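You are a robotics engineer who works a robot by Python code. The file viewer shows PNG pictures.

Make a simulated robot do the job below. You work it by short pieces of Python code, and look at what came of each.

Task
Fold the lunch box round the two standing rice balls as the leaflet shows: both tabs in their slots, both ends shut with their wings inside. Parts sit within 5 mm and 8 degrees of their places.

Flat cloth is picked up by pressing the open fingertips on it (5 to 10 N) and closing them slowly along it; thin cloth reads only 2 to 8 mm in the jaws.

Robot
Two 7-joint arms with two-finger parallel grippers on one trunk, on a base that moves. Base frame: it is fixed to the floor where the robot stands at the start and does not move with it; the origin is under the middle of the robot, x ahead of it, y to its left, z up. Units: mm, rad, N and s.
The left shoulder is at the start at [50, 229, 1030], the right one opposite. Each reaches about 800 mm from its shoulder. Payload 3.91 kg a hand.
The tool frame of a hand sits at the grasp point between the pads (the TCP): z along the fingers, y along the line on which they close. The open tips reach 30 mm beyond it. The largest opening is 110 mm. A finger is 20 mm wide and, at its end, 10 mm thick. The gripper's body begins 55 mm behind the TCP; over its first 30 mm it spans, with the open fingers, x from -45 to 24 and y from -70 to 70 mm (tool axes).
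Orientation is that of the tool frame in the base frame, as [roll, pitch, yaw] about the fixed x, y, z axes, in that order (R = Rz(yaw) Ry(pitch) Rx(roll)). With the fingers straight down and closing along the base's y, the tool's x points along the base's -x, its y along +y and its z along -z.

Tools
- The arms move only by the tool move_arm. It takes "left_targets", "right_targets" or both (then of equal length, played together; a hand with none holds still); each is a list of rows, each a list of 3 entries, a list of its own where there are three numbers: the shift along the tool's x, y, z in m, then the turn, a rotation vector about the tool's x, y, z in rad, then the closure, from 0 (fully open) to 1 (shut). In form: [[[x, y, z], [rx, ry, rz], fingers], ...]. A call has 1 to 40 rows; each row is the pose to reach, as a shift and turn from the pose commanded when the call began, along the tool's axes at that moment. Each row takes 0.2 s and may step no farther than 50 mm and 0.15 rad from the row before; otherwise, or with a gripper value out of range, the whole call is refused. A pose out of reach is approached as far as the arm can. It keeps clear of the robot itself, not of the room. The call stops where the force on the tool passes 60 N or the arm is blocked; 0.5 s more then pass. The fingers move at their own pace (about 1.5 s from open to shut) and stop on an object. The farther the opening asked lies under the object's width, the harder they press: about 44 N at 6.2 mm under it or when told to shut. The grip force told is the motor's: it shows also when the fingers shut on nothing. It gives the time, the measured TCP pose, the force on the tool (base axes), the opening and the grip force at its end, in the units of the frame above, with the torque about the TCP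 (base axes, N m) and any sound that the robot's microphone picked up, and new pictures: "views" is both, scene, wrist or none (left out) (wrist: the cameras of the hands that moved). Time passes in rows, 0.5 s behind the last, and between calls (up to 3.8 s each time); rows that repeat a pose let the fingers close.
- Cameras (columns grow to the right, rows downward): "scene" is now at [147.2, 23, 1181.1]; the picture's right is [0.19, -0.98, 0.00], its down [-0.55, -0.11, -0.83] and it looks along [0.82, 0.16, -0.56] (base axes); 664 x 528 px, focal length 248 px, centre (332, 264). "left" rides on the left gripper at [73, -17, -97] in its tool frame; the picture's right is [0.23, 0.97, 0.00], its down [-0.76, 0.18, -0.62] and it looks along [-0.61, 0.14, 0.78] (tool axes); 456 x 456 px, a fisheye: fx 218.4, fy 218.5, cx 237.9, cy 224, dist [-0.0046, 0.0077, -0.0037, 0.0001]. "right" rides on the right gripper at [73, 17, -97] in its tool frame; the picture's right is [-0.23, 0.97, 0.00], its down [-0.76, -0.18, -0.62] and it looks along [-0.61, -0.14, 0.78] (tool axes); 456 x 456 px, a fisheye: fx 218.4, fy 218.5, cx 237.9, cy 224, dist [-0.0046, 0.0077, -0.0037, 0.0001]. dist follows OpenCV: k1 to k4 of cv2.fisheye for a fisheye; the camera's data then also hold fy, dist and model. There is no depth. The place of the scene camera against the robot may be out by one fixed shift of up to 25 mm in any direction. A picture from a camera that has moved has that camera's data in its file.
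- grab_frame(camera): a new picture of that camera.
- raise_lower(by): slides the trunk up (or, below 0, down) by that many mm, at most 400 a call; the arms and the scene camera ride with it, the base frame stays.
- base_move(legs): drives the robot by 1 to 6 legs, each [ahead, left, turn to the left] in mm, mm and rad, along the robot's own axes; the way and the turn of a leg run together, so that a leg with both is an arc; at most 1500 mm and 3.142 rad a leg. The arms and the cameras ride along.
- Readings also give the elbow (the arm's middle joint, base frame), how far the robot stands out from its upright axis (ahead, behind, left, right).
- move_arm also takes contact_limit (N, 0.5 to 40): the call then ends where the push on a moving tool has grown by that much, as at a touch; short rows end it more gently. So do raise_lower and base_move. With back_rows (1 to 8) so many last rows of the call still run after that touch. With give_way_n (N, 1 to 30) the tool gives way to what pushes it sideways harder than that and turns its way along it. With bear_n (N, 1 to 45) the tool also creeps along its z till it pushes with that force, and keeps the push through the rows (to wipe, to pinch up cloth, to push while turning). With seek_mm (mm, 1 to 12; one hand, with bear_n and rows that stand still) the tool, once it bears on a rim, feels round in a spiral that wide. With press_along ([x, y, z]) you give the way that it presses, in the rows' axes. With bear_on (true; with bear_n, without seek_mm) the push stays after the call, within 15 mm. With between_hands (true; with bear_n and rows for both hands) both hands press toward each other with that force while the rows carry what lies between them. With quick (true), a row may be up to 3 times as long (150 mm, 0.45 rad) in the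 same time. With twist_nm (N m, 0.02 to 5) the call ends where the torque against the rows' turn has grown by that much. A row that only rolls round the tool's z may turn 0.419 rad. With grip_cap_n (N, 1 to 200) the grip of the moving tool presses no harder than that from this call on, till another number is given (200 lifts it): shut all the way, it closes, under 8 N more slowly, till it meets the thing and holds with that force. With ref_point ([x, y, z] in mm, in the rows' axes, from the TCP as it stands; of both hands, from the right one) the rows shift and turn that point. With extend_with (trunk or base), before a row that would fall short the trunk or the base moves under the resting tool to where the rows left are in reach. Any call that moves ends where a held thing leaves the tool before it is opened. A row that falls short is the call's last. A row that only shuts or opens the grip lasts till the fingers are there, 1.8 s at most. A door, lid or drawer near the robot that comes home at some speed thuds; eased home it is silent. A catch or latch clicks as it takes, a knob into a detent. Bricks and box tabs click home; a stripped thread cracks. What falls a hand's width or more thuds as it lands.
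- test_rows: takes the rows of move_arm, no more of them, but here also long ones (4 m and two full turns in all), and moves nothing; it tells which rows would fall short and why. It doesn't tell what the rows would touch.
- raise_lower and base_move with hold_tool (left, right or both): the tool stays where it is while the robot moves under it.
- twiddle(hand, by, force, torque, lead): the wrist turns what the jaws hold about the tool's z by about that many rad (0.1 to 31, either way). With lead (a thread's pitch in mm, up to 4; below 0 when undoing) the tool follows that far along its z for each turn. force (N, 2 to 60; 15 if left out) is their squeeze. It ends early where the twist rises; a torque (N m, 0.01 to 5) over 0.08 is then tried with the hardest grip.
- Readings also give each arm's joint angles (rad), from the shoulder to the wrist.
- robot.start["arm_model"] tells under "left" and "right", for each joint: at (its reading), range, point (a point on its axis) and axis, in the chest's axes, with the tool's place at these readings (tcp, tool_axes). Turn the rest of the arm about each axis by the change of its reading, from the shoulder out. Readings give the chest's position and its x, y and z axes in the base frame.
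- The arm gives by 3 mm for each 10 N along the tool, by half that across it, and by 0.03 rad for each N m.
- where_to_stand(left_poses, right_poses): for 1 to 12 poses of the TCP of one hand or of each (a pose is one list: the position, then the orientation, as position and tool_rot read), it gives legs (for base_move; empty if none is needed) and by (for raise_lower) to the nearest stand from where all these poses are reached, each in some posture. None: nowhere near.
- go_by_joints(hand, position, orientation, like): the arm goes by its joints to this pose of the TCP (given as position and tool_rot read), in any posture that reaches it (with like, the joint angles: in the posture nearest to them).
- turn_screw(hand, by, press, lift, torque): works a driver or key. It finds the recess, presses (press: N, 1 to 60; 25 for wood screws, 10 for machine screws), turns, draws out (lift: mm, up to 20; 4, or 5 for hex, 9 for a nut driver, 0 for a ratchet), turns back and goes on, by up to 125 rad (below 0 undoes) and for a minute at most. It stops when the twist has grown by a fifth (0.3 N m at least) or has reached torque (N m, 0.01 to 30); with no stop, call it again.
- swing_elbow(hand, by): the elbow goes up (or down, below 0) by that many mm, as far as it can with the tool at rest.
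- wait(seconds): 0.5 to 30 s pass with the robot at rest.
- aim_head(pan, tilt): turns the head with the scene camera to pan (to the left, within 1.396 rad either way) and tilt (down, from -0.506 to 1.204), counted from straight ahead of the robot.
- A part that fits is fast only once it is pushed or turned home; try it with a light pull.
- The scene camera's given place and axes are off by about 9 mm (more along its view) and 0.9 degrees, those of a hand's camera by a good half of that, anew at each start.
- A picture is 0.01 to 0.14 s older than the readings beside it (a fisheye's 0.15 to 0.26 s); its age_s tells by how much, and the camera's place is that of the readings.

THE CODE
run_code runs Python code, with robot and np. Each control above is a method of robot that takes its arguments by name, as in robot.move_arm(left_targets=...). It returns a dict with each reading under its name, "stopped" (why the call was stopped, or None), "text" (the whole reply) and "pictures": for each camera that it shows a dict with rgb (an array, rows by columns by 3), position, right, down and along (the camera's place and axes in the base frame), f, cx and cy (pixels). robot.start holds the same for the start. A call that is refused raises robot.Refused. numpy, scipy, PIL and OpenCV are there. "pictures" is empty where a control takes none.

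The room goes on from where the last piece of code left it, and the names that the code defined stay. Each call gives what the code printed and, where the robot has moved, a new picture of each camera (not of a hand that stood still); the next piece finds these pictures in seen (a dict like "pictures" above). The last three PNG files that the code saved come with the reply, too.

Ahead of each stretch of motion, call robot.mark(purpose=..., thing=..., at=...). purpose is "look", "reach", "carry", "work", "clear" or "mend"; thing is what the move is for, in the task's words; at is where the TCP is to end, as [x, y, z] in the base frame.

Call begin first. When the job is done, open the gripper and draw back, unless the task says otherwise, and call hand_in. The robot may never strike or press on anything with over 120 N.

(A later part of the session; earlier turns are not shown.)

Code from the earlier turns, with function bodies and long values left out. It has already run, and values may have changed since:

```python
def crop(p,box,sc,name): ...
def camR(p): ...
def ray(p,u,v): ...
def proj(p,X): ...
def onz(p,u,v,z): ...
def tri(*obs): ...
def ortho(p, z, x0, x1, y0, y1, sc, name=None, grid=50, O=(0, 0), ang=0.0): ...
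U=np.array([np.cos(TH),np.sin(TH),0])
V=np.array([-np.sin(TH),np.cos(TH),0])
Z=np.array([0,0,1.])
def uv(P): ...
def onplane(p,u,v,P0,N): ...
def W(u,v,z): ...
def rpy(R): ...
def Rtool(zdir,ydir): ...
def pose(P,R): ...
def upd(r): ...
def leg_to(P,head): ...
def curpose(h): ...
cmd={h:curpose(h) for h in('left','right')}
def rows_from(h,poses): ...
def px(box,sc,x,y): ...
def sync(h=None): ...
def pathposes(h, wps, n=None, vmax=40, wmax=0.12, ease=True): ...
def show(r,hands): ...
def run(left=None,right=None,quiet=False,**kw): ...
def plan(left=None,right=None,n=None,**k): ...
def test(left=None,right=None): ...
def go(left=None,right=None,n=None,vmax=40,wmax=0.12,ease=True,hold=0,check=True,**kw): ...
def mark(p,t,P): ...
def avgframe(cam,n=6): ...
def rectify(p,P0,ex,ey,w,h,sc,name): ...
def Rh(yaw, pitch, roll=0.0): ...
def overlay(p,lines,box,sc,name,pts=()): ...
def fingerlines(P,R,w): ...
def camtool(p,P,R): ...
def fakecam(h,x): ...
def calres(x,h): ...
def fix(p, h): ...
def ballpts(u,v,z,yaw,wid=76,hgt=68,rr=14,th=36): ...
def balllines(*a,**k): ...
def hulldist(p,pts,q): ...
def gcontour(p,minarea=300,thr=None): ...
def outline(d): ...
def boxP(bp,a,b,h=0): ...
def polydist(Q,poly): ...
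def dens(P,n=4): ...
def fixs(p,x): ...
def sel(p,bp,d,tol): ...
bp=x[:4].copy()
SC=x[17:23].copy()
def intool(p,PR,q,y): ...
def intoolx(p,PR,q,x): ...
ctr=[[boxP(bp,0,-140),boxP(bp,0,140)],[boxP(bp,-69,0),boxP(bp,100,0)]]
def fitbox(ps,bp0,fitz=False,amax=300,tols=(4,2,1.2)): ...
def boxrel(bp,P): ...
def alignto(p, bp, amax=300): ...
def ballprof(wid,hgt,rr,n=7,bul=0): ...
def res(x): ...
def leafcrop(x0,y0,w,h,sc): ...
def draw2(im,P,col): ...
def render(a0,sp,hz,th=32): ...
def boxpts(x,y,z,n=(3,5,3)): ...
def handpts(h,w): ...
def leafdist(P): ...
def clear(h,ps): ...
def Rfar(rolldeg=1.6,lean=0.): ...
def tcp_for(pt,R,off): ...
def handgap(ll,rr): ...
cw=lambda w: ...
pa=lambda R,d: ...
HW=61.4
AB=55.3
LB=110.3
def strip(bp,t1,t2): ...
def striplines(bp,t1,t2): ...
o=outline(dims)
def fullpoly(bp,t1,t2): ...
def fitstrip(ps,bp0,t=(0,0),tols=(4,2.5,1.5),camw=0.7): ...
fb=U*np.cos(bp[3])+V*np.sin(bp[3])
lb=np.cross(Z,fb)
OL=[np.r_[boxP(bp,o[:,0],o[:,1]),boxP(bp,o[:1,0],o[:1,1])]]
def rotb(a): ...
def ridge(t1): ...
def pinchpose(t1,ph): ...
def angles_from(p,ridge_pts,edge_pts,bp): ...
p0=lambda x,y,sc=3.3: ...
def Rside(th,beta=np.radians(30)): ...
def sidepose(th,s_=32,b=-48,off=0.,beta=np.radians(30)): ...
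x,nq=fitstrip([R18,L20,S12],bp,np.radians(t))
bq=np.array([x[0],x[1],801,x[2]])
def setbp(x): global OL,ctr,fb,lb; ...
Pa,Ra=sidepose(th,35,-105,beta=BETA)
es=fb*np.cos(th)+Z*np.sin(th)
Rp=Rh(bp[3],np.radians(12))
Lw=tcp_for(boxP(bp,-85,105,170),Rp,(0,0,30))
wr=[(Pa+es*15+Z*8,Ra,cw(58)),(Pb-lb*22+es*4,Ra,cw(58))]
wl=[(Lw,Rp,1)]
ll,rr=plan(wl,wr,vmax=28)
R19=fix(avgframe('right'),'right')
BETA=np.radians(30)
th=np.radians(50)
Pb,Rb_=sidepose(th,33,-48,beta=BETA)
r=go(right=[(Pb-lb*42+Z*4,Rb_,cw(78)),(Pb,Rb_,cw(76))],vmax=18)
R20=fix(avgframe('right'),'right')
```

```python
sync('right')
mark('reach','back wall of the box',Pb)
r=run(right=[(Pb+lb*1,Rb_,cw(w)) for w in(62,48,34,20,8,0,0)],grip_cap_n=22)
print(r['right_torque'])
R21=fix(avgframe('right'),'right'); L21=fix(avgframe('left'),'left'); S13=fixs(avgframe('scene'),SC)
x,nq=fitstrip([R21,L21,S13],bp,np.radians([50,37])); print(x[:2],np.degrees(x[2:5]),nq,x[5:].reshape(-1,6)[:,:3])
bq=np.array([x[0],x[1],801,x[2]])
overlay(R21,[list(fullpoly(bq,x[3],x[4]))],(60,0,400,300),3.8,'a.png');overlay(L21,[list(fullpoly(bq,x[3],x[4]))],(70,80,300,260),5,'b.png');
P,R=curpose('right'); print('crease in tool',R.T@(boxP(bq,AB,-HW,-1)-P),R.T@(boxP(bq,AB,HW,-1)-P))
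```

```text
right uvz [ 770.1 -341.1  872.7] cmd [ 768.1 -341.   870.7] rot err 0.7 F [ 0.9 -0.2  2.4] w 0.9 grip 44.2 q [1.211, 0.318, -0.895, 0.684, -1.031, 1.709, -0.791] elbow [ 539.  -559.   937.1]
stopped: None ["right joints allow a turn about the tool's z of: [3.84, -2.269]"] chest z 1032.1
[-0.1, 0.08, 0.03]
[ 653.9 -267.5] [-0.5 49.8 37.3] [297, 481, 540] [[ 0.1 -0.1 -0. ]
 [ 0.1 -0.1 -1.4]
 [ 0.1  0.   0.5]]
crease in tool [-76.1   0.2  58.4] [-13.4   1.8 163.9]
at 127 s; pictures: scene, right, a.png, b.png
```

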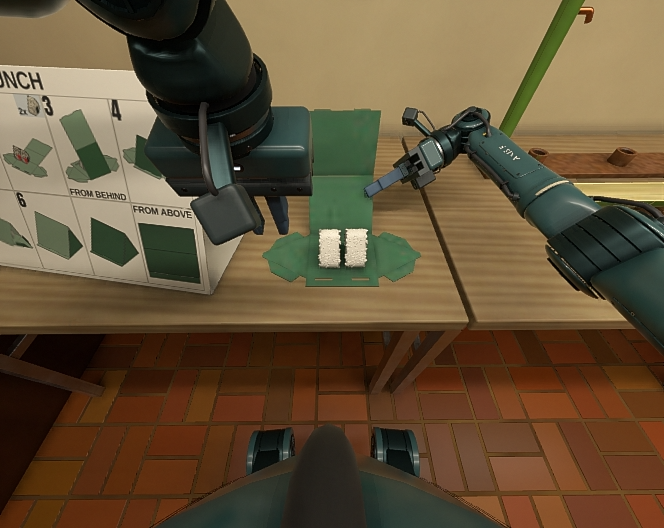

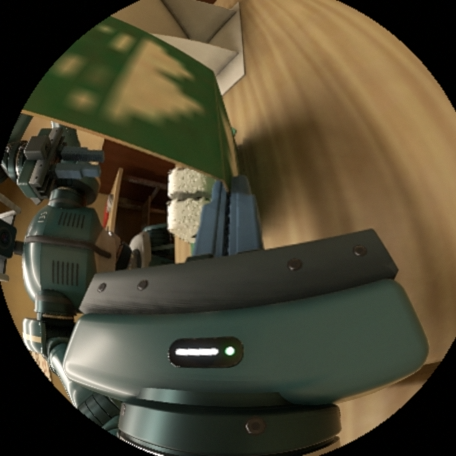

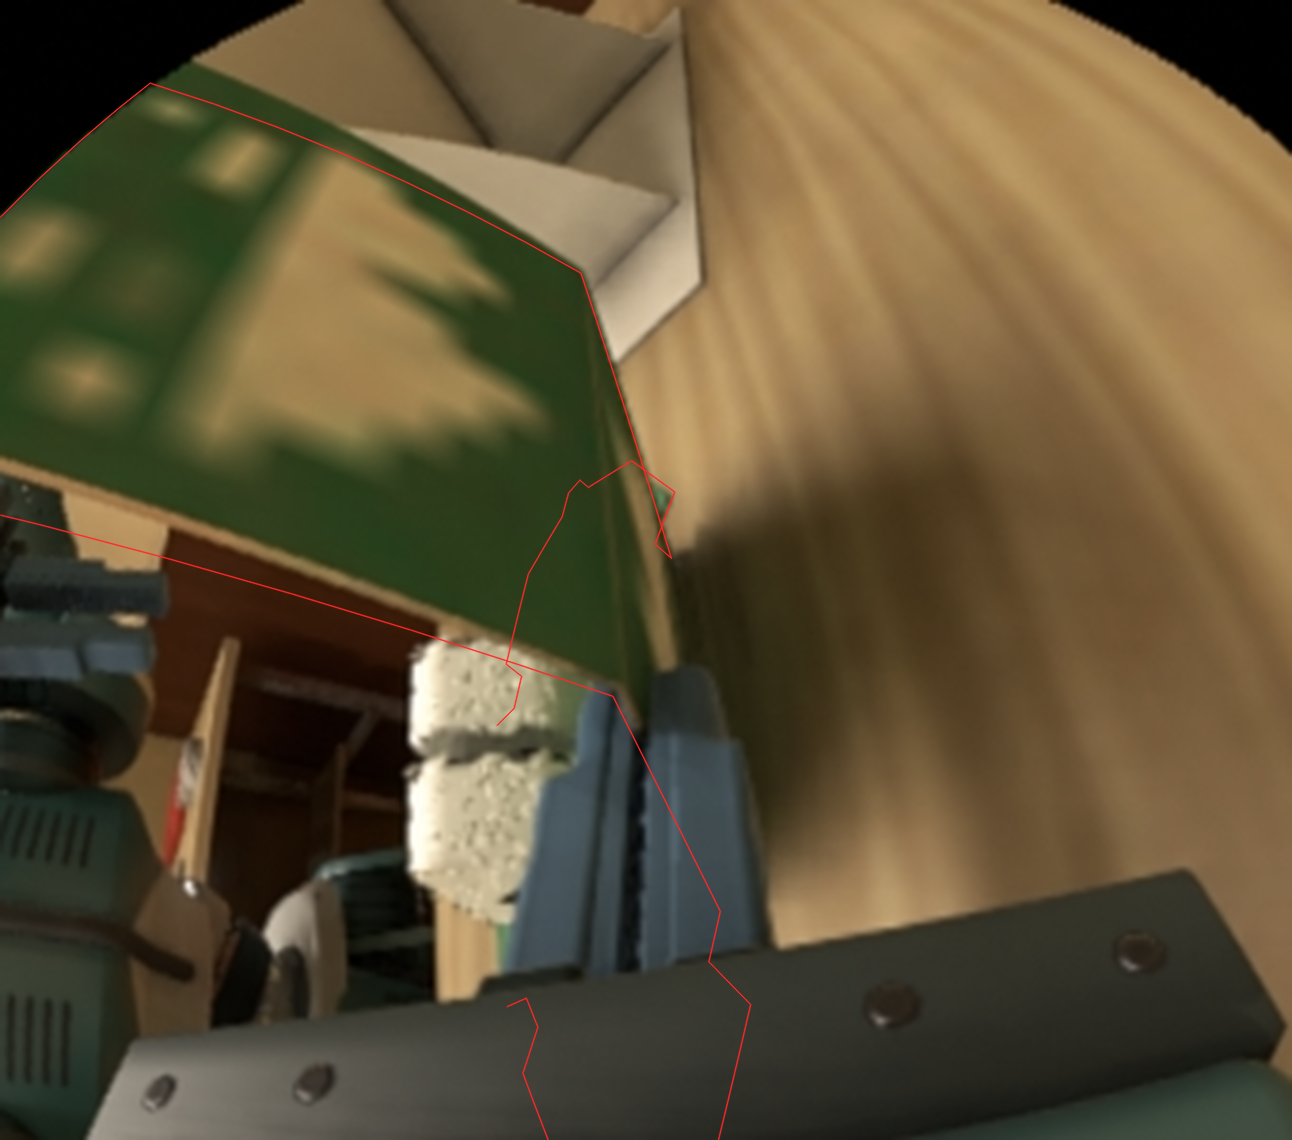

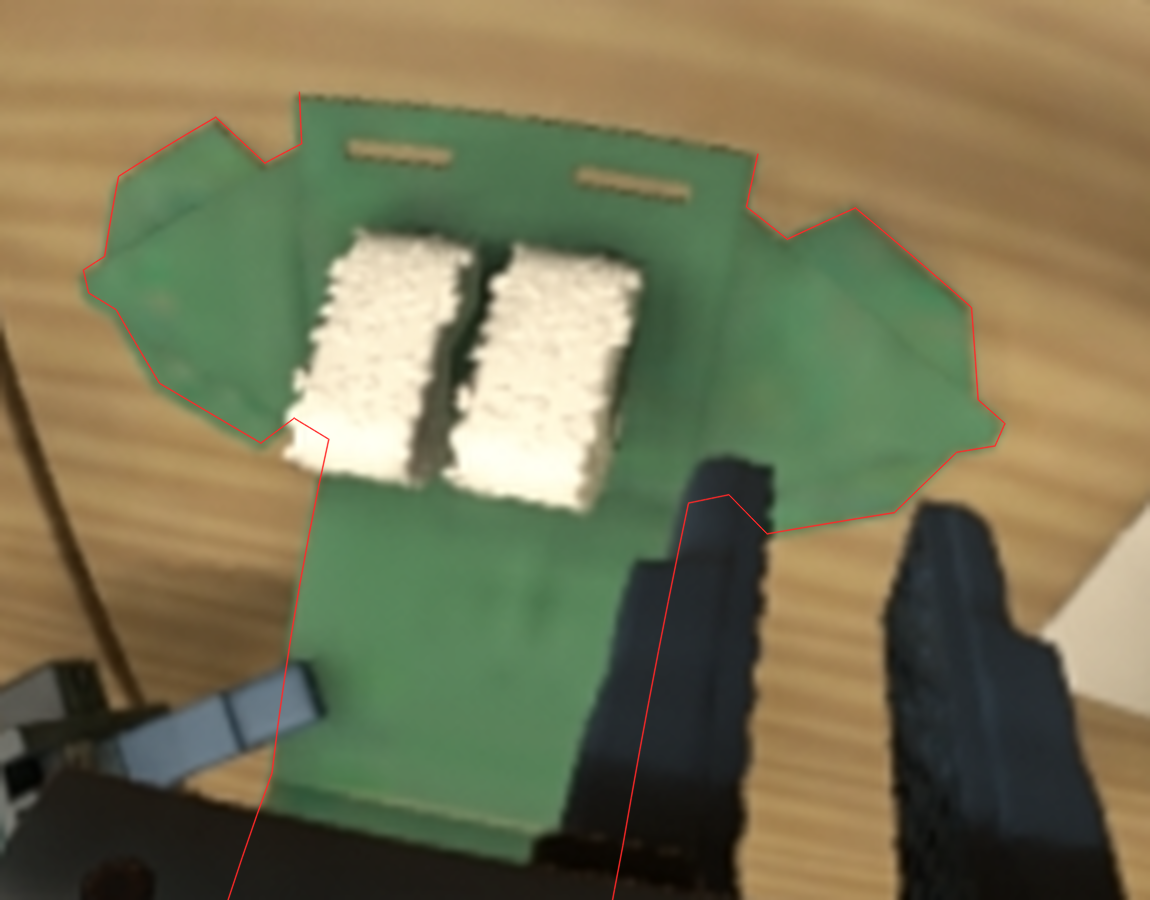

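```python
setbp([x[0],x[1],801,np.radians(-0.2)]); sync()
PG,RG=cmd['right']; TG=np.radians(50.3); HA=boxP(bp,AB,0,-1)
def backpose(t):
    Q=rotb(t-TG); return (HA+Q@(PG-HA),Q@RG,1.0)
Lw=tcp_for(boxP(bp,-80,100,170),Rp,(0,0,30))
rr=[backpose(t) for t in np.radians(np.linspace(50.3,86,9)[1:])]
ll=pathposes('left',[(Lw,Rp,1)],n=8)
t_=test(ll,rr); print(t_,handgap(ll,rr).min())
if 'every row' in t_:
    mark('work','back wall of the box',backpose(np.radians(119))[0])
    r=run(ll,rr); print(r['right_torque'])
```

```text
every row is in reach 186.4002737734998
left uvz [ 570.2 -164.7 1001. ] cmd [ 568.  -167.2 1000.3] rot err 0.3 F [-0.   0.4  0.8] w 0.2 grip 34.0 q [2.051, 0.576, -1.55, 2.047, 1.848, -1.611, 1.477] elbow [ 485.   130.8 1158.7]
right uvz [ 714.7 -340.4  895. ] cmd [ 716.2 -340.9  894.8] rot err 0.4 F [ 0.7  0.8 -0.7] w 1.1 grip 44.0 q [1.0, 0.646, -0.812, 1.503, -1.208, 1.286, -0.899] elbow [ 474.9 -655.3  905.9]
stopped: None ["left joints allow a turn about the tool's z of: [4.538, -1.571]", "right joints allow a turn about the tool's z of: [4.712, -2.094]"] chest z 1032.1
[0.13, 0.09, -0.09]
at 129 s; pictures: scene, right, left
```

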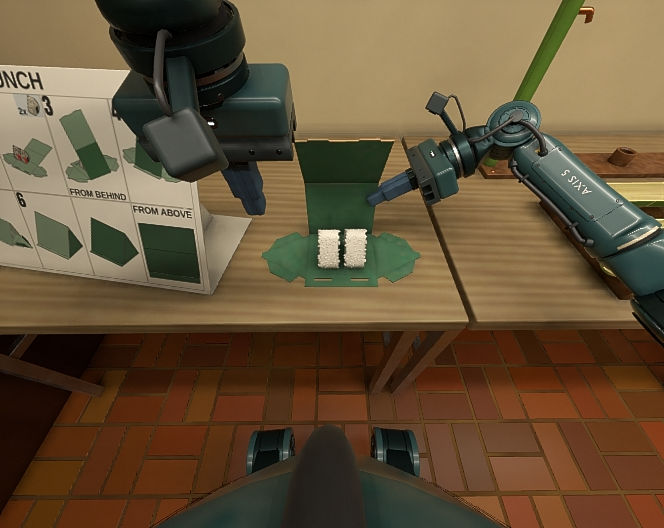

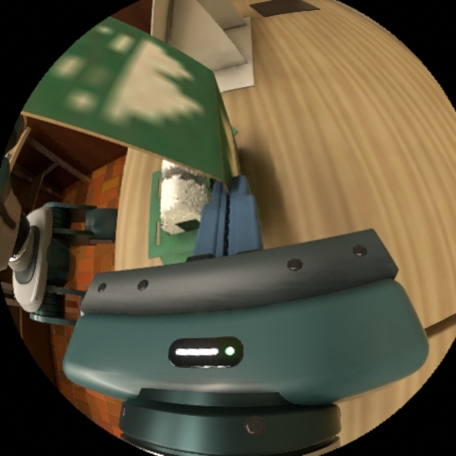

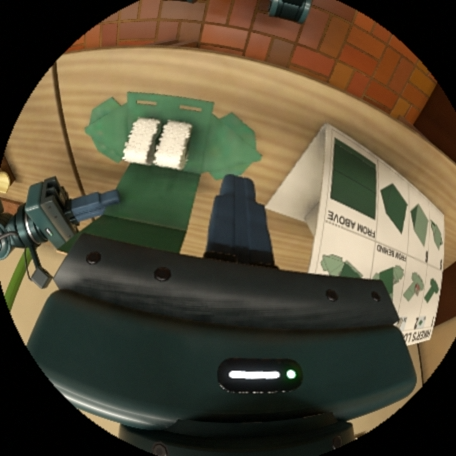

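```python
rr=[backpose(t) for t in np.radians([90,95,100,105,109,113,116,118,119])]
t_=test(right=rr); print(t_)
if 'every row' in t_:
    mark('work','back wall of the box',rr[-1][0])
    r=run(right=rr); print(r['right_torque'])
    R22=fix(avgframe('right'),'right'); L22=fix(avgframe('left'),'left'); S14=fixs(avgframe('scene'),SC)
    x,nq=fitstrip([R22,L22,S14],bp,np.radians([119,38])); print(x[:2],np.degrees(x[2:5]),nq,x[5:].reshape(-1,6)[:,:3])
    bq=np.array([x[0],x[1],801,x[2]])
    overlay(R22,[list(fullpoly(bq,x[3],x[4]))],(0,0,340,300),3.8,'a.png');overlay(L22,[list(fullpoly(bq,x[3],x[4]))]+striplines(bq,x[3],x[4]),(50,40,300,260),5,'b.png');
```

```text
every row is in reach
right uvz [ 663.5 -339.7  883. ] cmd [ 663.4 -340.7  883.4] rot err 0.6 F [-0.8  0.8  0.4] w 1.1 grip 44.4 q [0.74, 0.853, -0.738, 1.97, -1.468, 0.888, -1.141] elbow [ 406.7 -703.8  884. ]
stopped: None ["right joints allow a turn about the tool's z of: [4.189, -1.745]"] chest z 1032.1
[0.26, 0.13, 0.06]
[ 652.  -265.9] [ -0.7 118.3  37.4] [506, 333, 359] [[ 0.2 -0.6 -0. ]
 [-0.   0.1 -0.5]
 [ 0.1  1.4  0.1]]
at 132 s; pictures: scene, right, a.png, b.png
```

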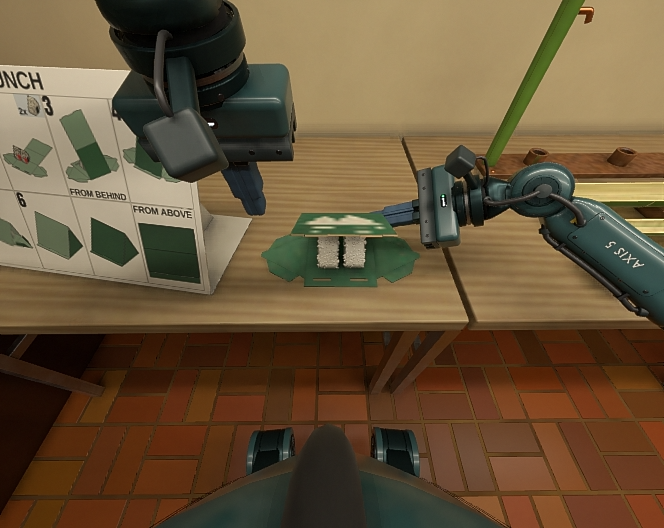

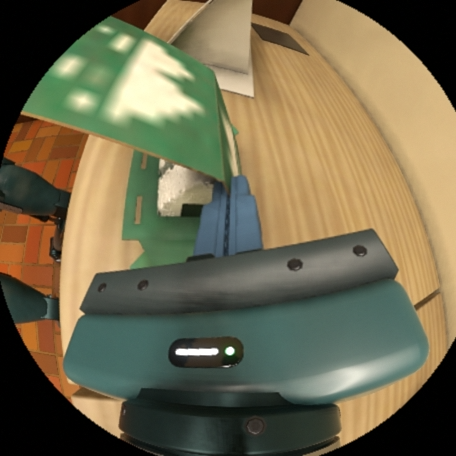

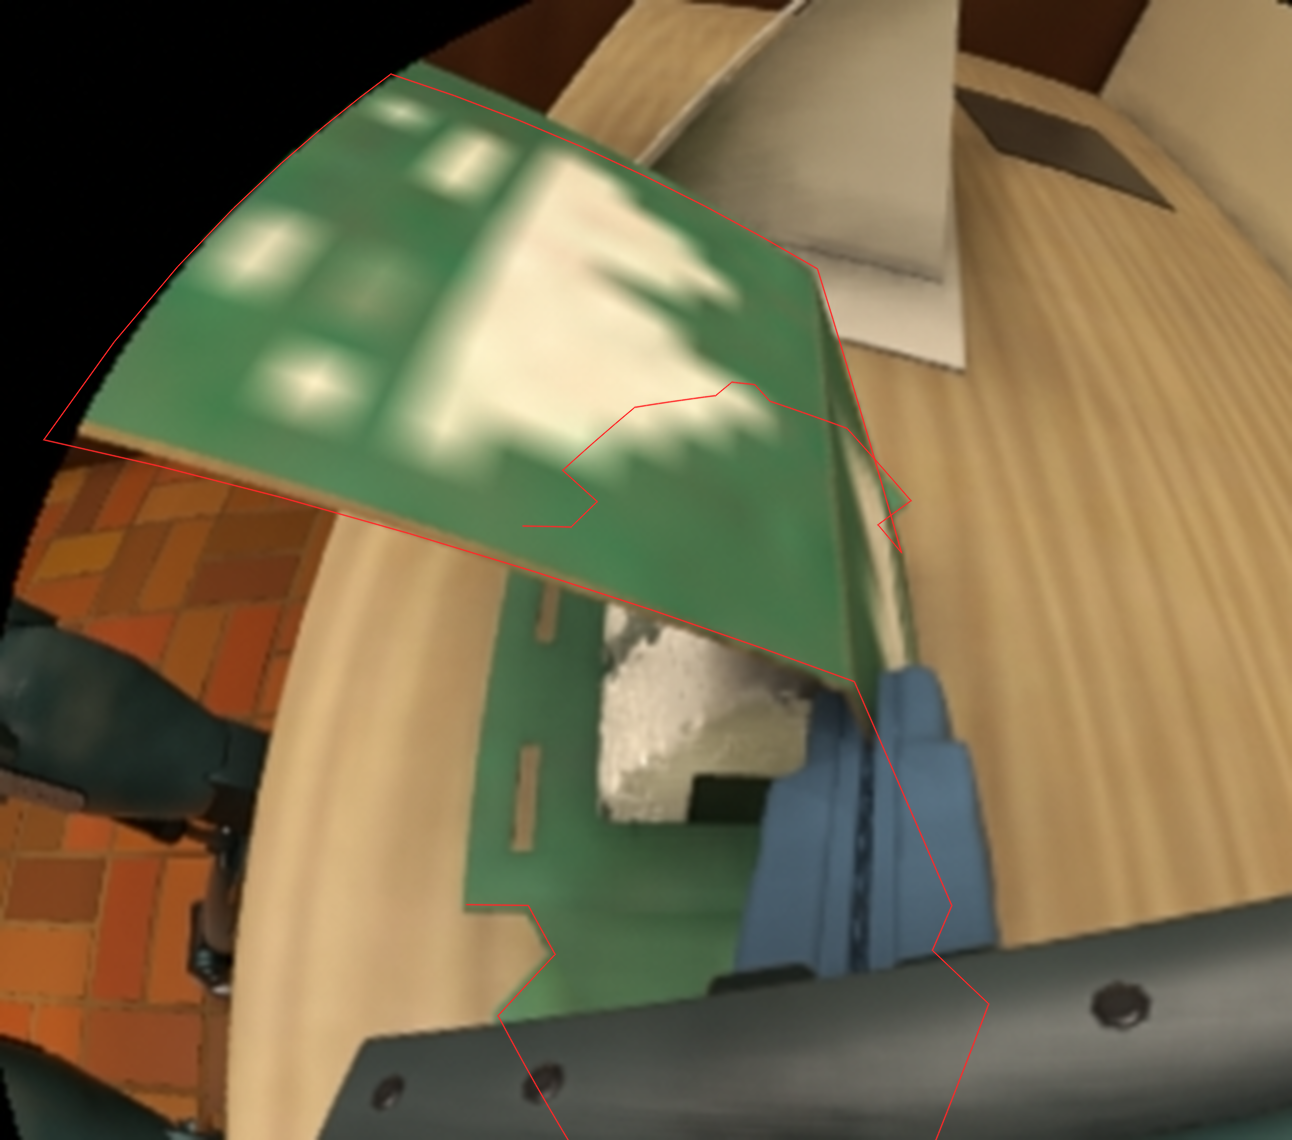

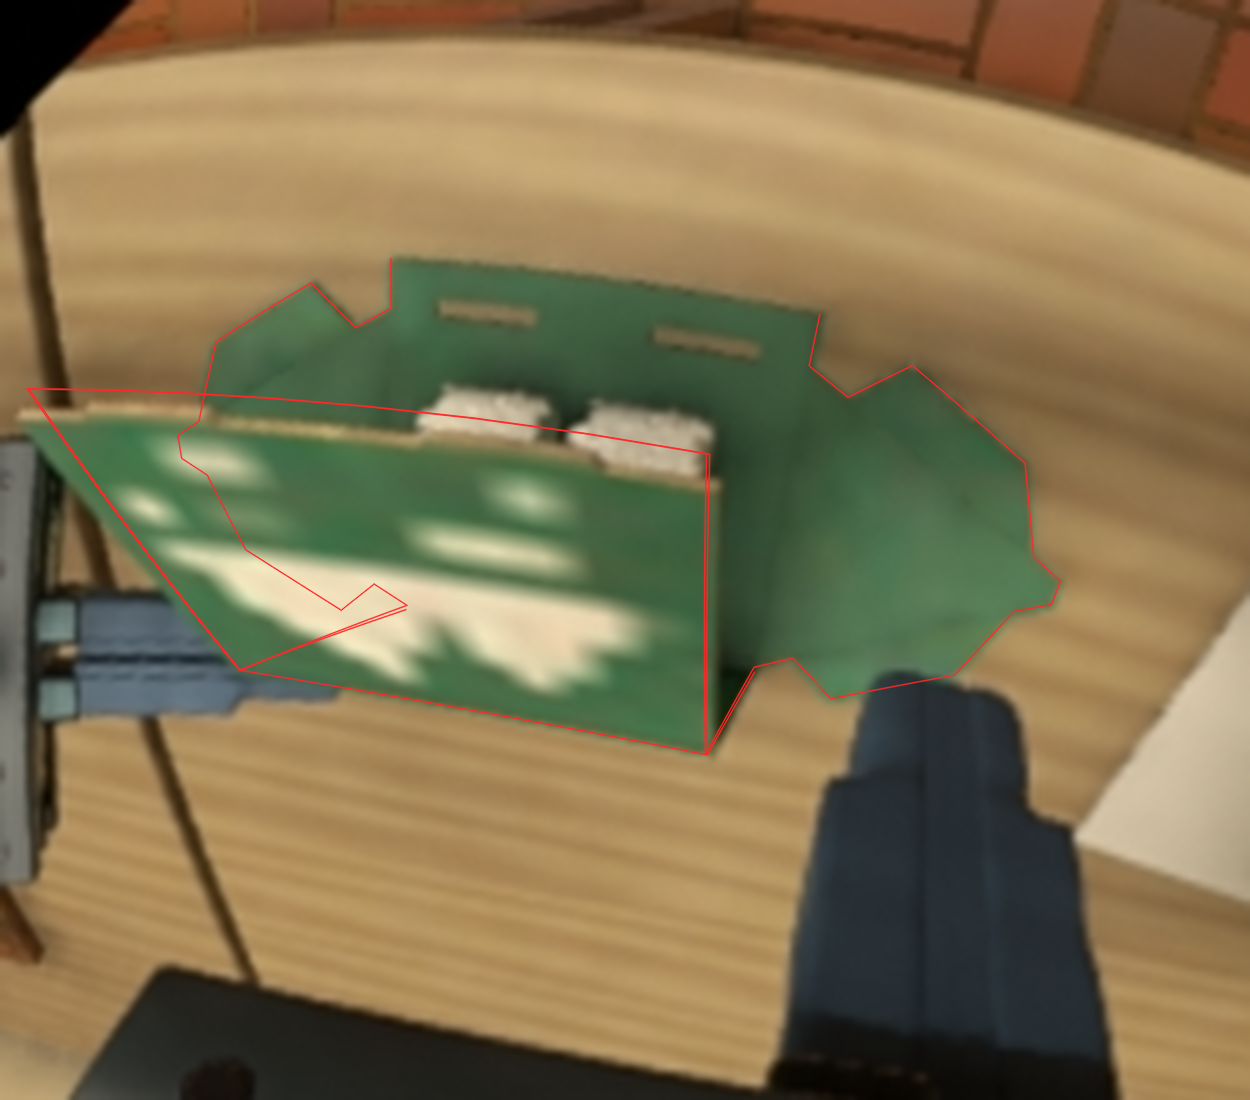

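```python
setbp([x[0],x[1],801,np.radians(-0.5)]); sync('left')
RID=np.array([AB+LB*np.cos(np.radians(118.5)),LB*np.sin(np.radians(118.5))-0.5])
Rp=Rh(bp[3],np.radians(12))
def pushpose(ph,s_=80,b=8,R=None,rid=None):
    R=Rp if R is None else R; rid=RID if rid is None else rid
    d=fb*np.cos(ph)+Z*np.sin(ph); nout=fb*np.sin(ph)-Z*np.cos(ph)
    sup=max(-(R[:,0]*xx)@nout for xx in(-10,10))
    tip=boxP(bp,rid[0],b,rid[1])+d*s_+nout*(1+sup)
    return (tip-R[:,2]*30,R,1.0)
st0=pushpose(np.radians(147))
ll=pathposes('left',[(st0[0]+lb*35+Z*8,Rp,1),st0],vmax=30)+[pushpose(np.radians(a)) for a in(153,160,168,176,184,192,200,208,215,221,226,229)]
Rr=(curpose('right')[0],curpose('right')[1],1)
t_=test(left=ll); print(t_,handgap(ll,[Rr]*len(ll)).min(),clear('left',ll).min())
if 'every row' in t_:
    mark('work','front wall of the box',ll[-1][0])
    r=run(left=ll); print(r['right_torque'],uv(r['right_ft_force']))
    R23=fix(avgframe('right'),'right'); L23=fix(avgframe('left'),'left')
    overlay(R23,OL+striplines(bp,np.radians(118.5),np.radians(229-118.5)),(60,60,300,280),5,'a.png');overlay(L23,OL+striplines(bp,np.radians(118.5),np.radians(229-118.5)),(60,60,420,280),3.8,'b.png');
```

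```text
every row is in reach 35.05727514254563 95.25067150676323
left uvz [ 588.9 -258.7  869.2] cmd [ 590.7 -257.3  871. ] rot err 0.4 F [-0.9 -0.1  1. ] w 0.2 grip 34.6 q [1.845, 0.25, -1.761, 1.909, 1.578, -1.384, 1.634] elbow [ 538.5   38.5 1115. ]
stopped: None ["left joints allow a turn about the tool's z of: [4.538, -1.396]"] chest z 1031.3
[0.22, 0.07, 0.08] [ 0.7 -0.2 -0.1]
at 135 s; pictures: scene, left, a.png, b.png
```

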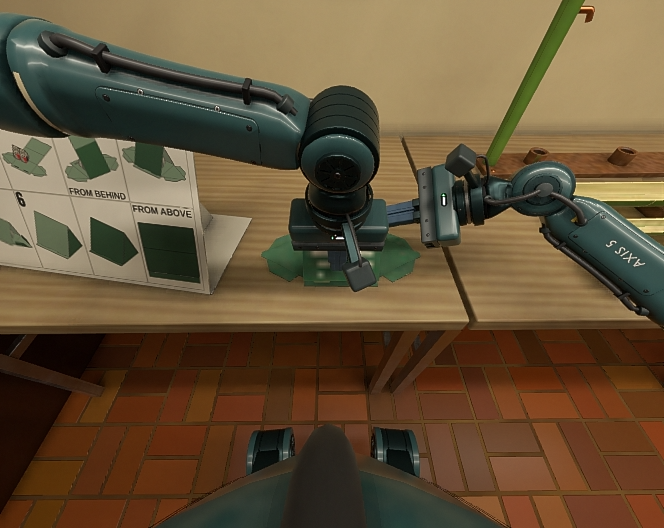

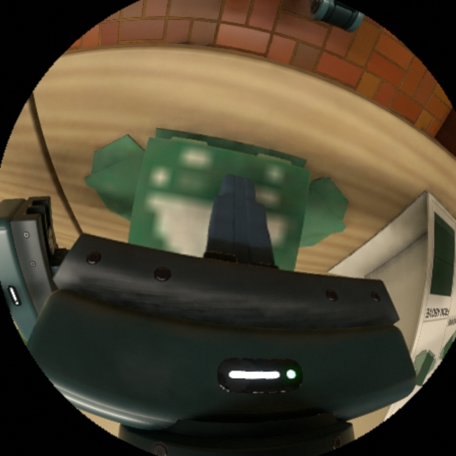

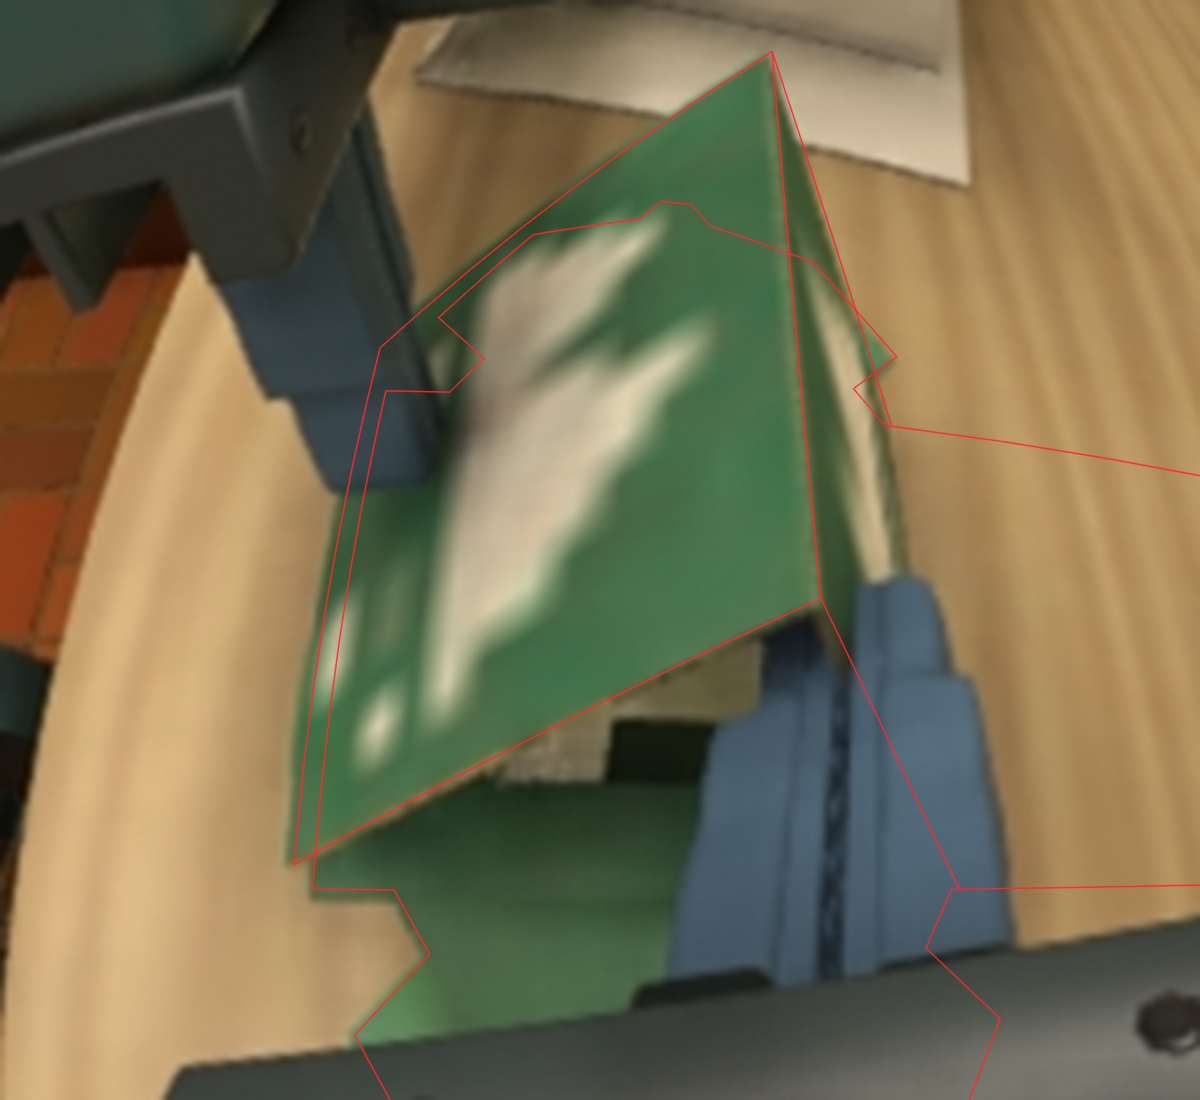

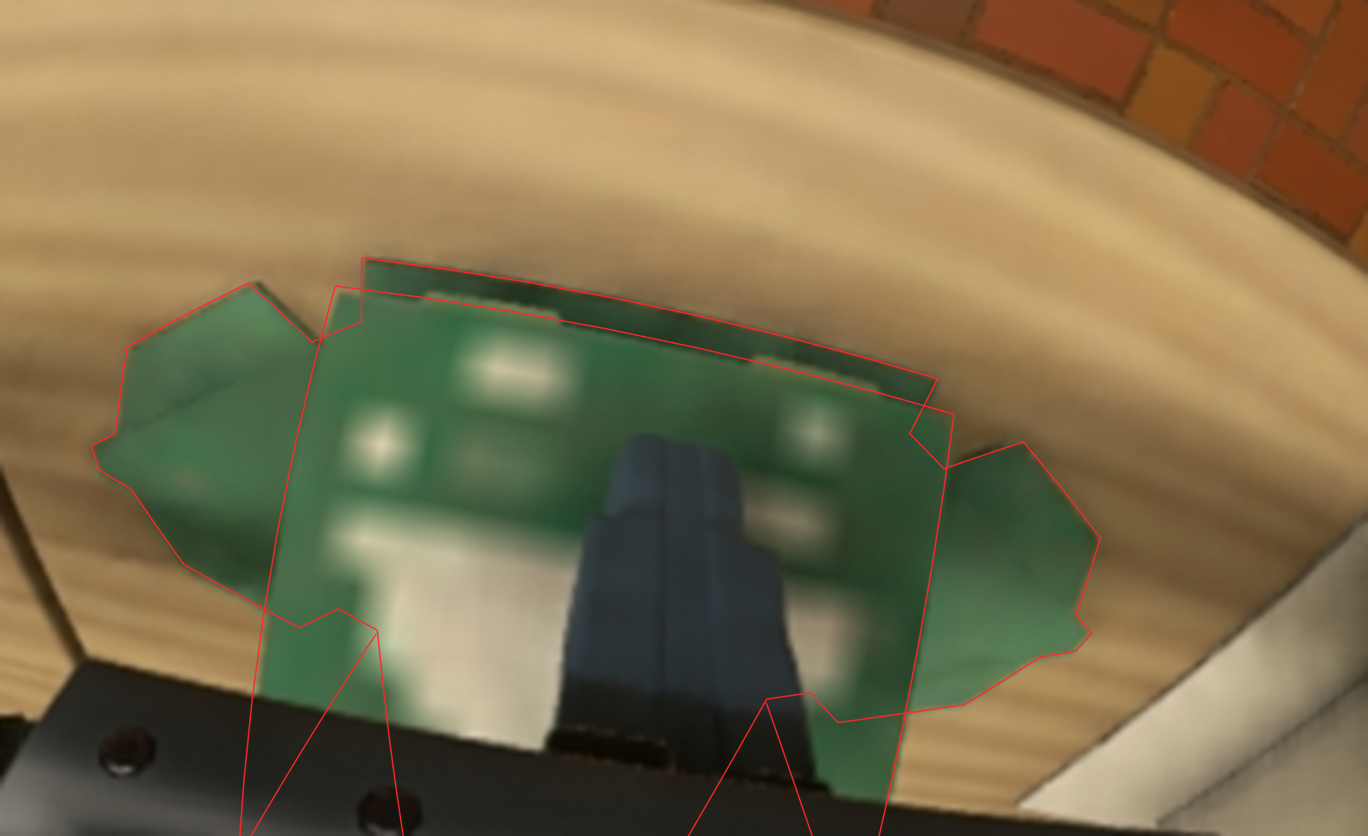

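```python
ll=[pushpose(np.radians(a)) for a in np.arange(231,241.1,1.0)]
mark('work','tabs into their slots',ll[-1][0])
r=run(left=ll,contact_limit=4); print(r['right_torque'],uv(r['right_ft_force']))
print(r['text'][-400:])
R24=fix(avgframe('right',8),'right'); L24=fix(avgframe('left',8),'left')
crop(R24,(100,140,260,270),8,'a.png');crop(L24,(140,105,330,200),7,'b.png')
```

```text
left uvz [ 600.2 -258.   859.8] cmd [ 600.2 -258.   859.8] rot err 0.0 F [-0.9 -0.1 -0.2] w 0.2 grip 34.5 q [1.822, 0.246, -1.775, 1.878, 1.557, -1.37, 1.611] elbow [ 543.7   36.8 1101.2]
stopped: stopped in row 11 (left hand): the force on the tool changed by as much as was asked; the commanded pose now lies on the row's line, as far along as the tool got ["left joints allow a turn about the tool's z of: [4.538, -1.396]", "stopped in row 11 (left hand): the force on the tool changed by as much as was asked; the commanded pose now lies on the row's line, as far along as the tool got"] chest z 1031.3
[0.04, 0.07, -0.04] [-0.2 -0.7 -0.2]
 251.0]
robot x, y, heading: [281.9, -159.3, 0.402]
stands out: [508.0, 295.0, 340.0, 528.0]
chest position: [280.2, -157.9, 1031.3]
chest axes: [[0.9213, 0.3888, 0.0], [-0.3888, 0.9213, 0.0], [0.0, 0.0, 1.0]]
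head pan, tilt: [0.0, 0.899]
stopped in row 11 (left hand): the force on the tool changed by as much as was asked; the commanded pose now lies on the row's line, as far along as the tool got
at 138 s; pictures: scene, left, a.png, b.png
```

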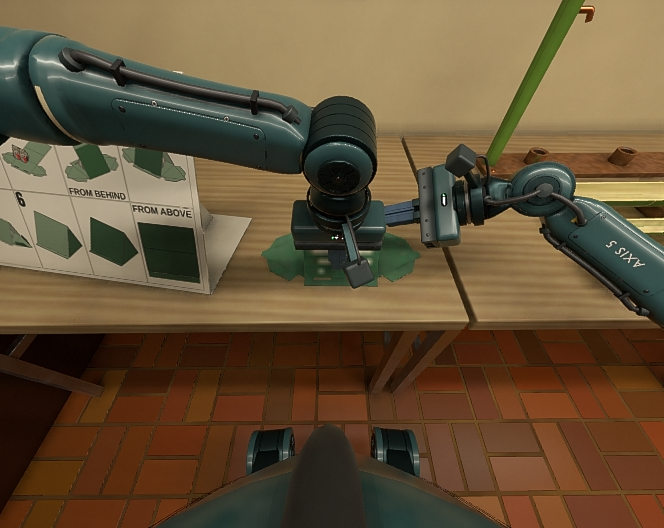

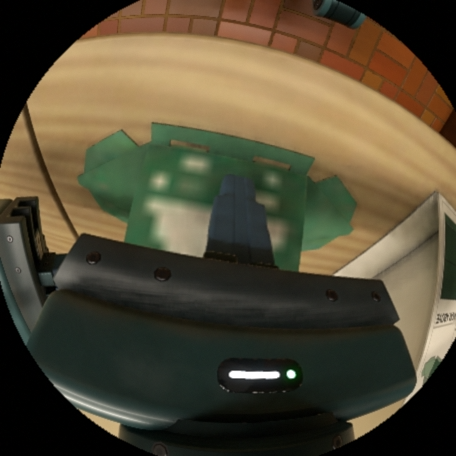

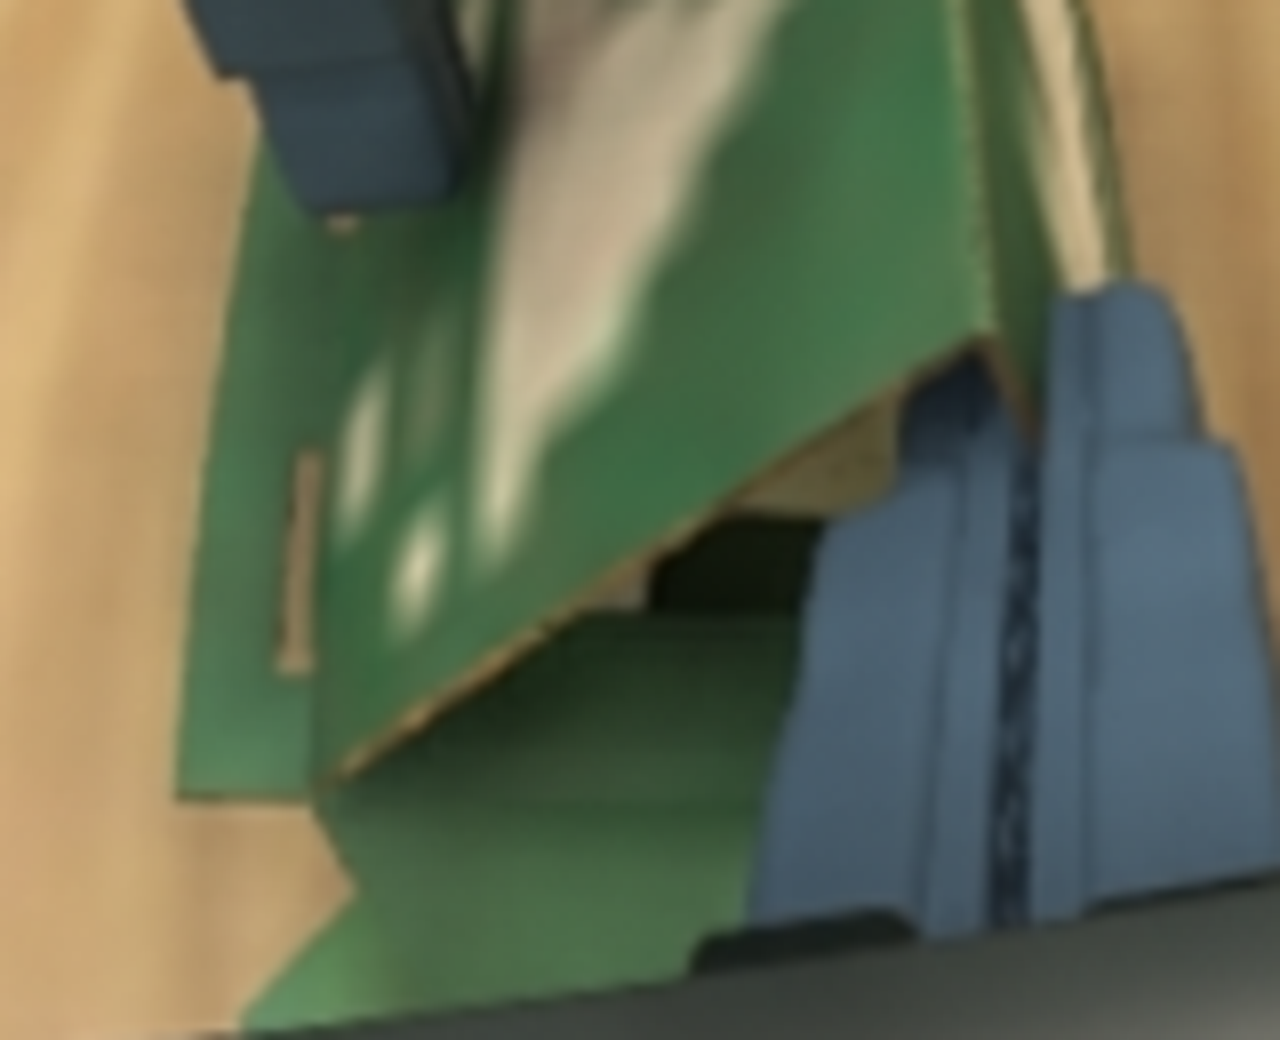

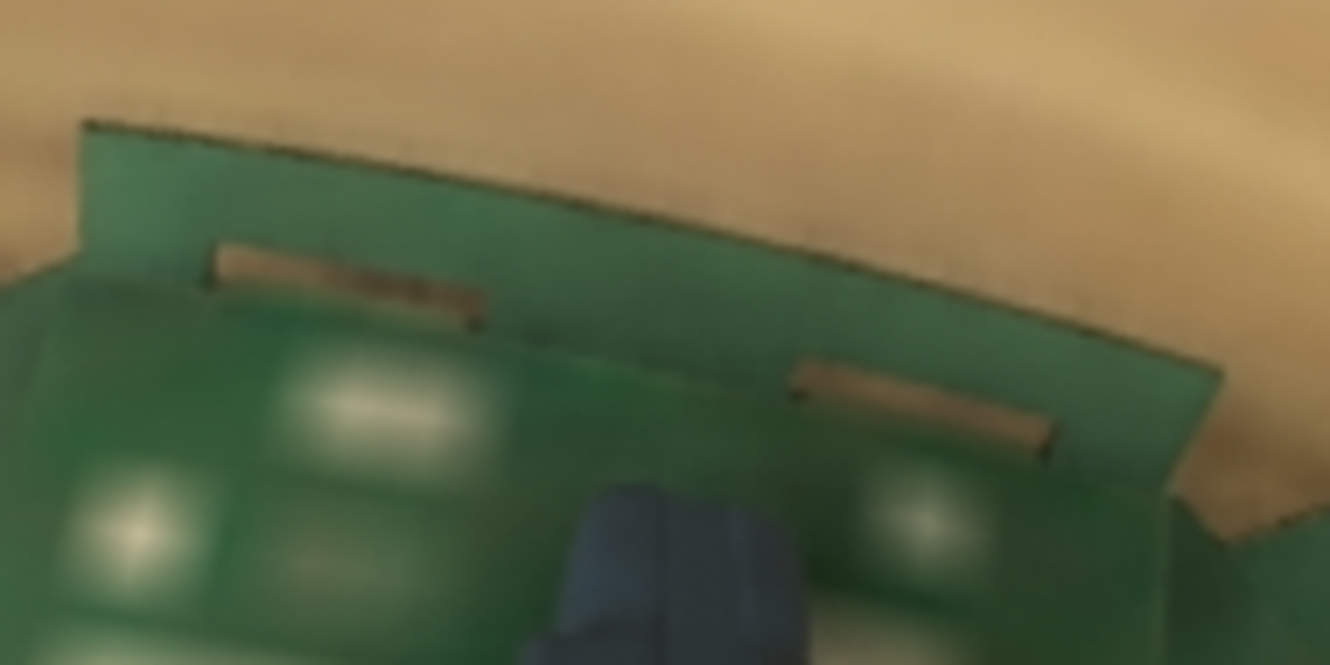

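```python
sync(); PLn,RLn=cmd['left']; PG,RG=cmd['right']; HA=boxP(bp,AB,0,-1); TG=0.
ll=[(PLn+fb*a+Z*h,RLn,1) for a,h in[(-1.5,0.5),(-3,0.5),(-3.8,0.2),(-4.2,-0.3),(-4.4,-0.8),(-4.4,-1.3),(-4.4,-1.6),(-4.4,-1.8)]]
rr=[backpose(np.radians(t)) for t in(0,0.2,0.5,0.9,1.3,1.7,2.1,2.5)]
mark('work','tabs into their slots',ll[-1][0])
r=run(ll,rr,contact_limit=6); print(r['right_torque'],uv(r['right_ft_force']))
R24=fix(avgframe('right',8),'right'); L24=fix(avgframe('left',8),'left')
crop(R24,(100,140,260,270),8,'a.png');crop(L24,(140,105,330,200),7,'b.png')
```

```text
left uvz [ 594.4 -257.8  859.7] cmd [ 595.8 -257.9  858. ] rot err 0.0 F [-2.8 -0.6  0.9] w 0.2 grip 33.9 q [1.822, 0.246, -1.775, 1.894, 1.553, -1.372, 1.627] elbow [ 543.7   36.8 1101.2]
right uvz [ 661.  -340.6  881.8] cmd [ 659.6 -341.1  880.7] rot err 0.3 F [2.9 0.4 2.7] w 1.1 grip 44.5 q [0.723, 0.866, -0.733, 1.991, -1.487, 0.859, -1.157] elbow [ 405.5 -708.2  885.5]
stopped: None ["left joints allow a turn about the tool's z of: [4.538, -1.396]", "right joints allow a turn about the tool's z of: [4.189, -1.745]"] chest z 1031.4
[-0.24, 0.26, -0.21] [2.9 0.4 2.7]
at 140 s; pictures: scene, left, a.png, b.png
```

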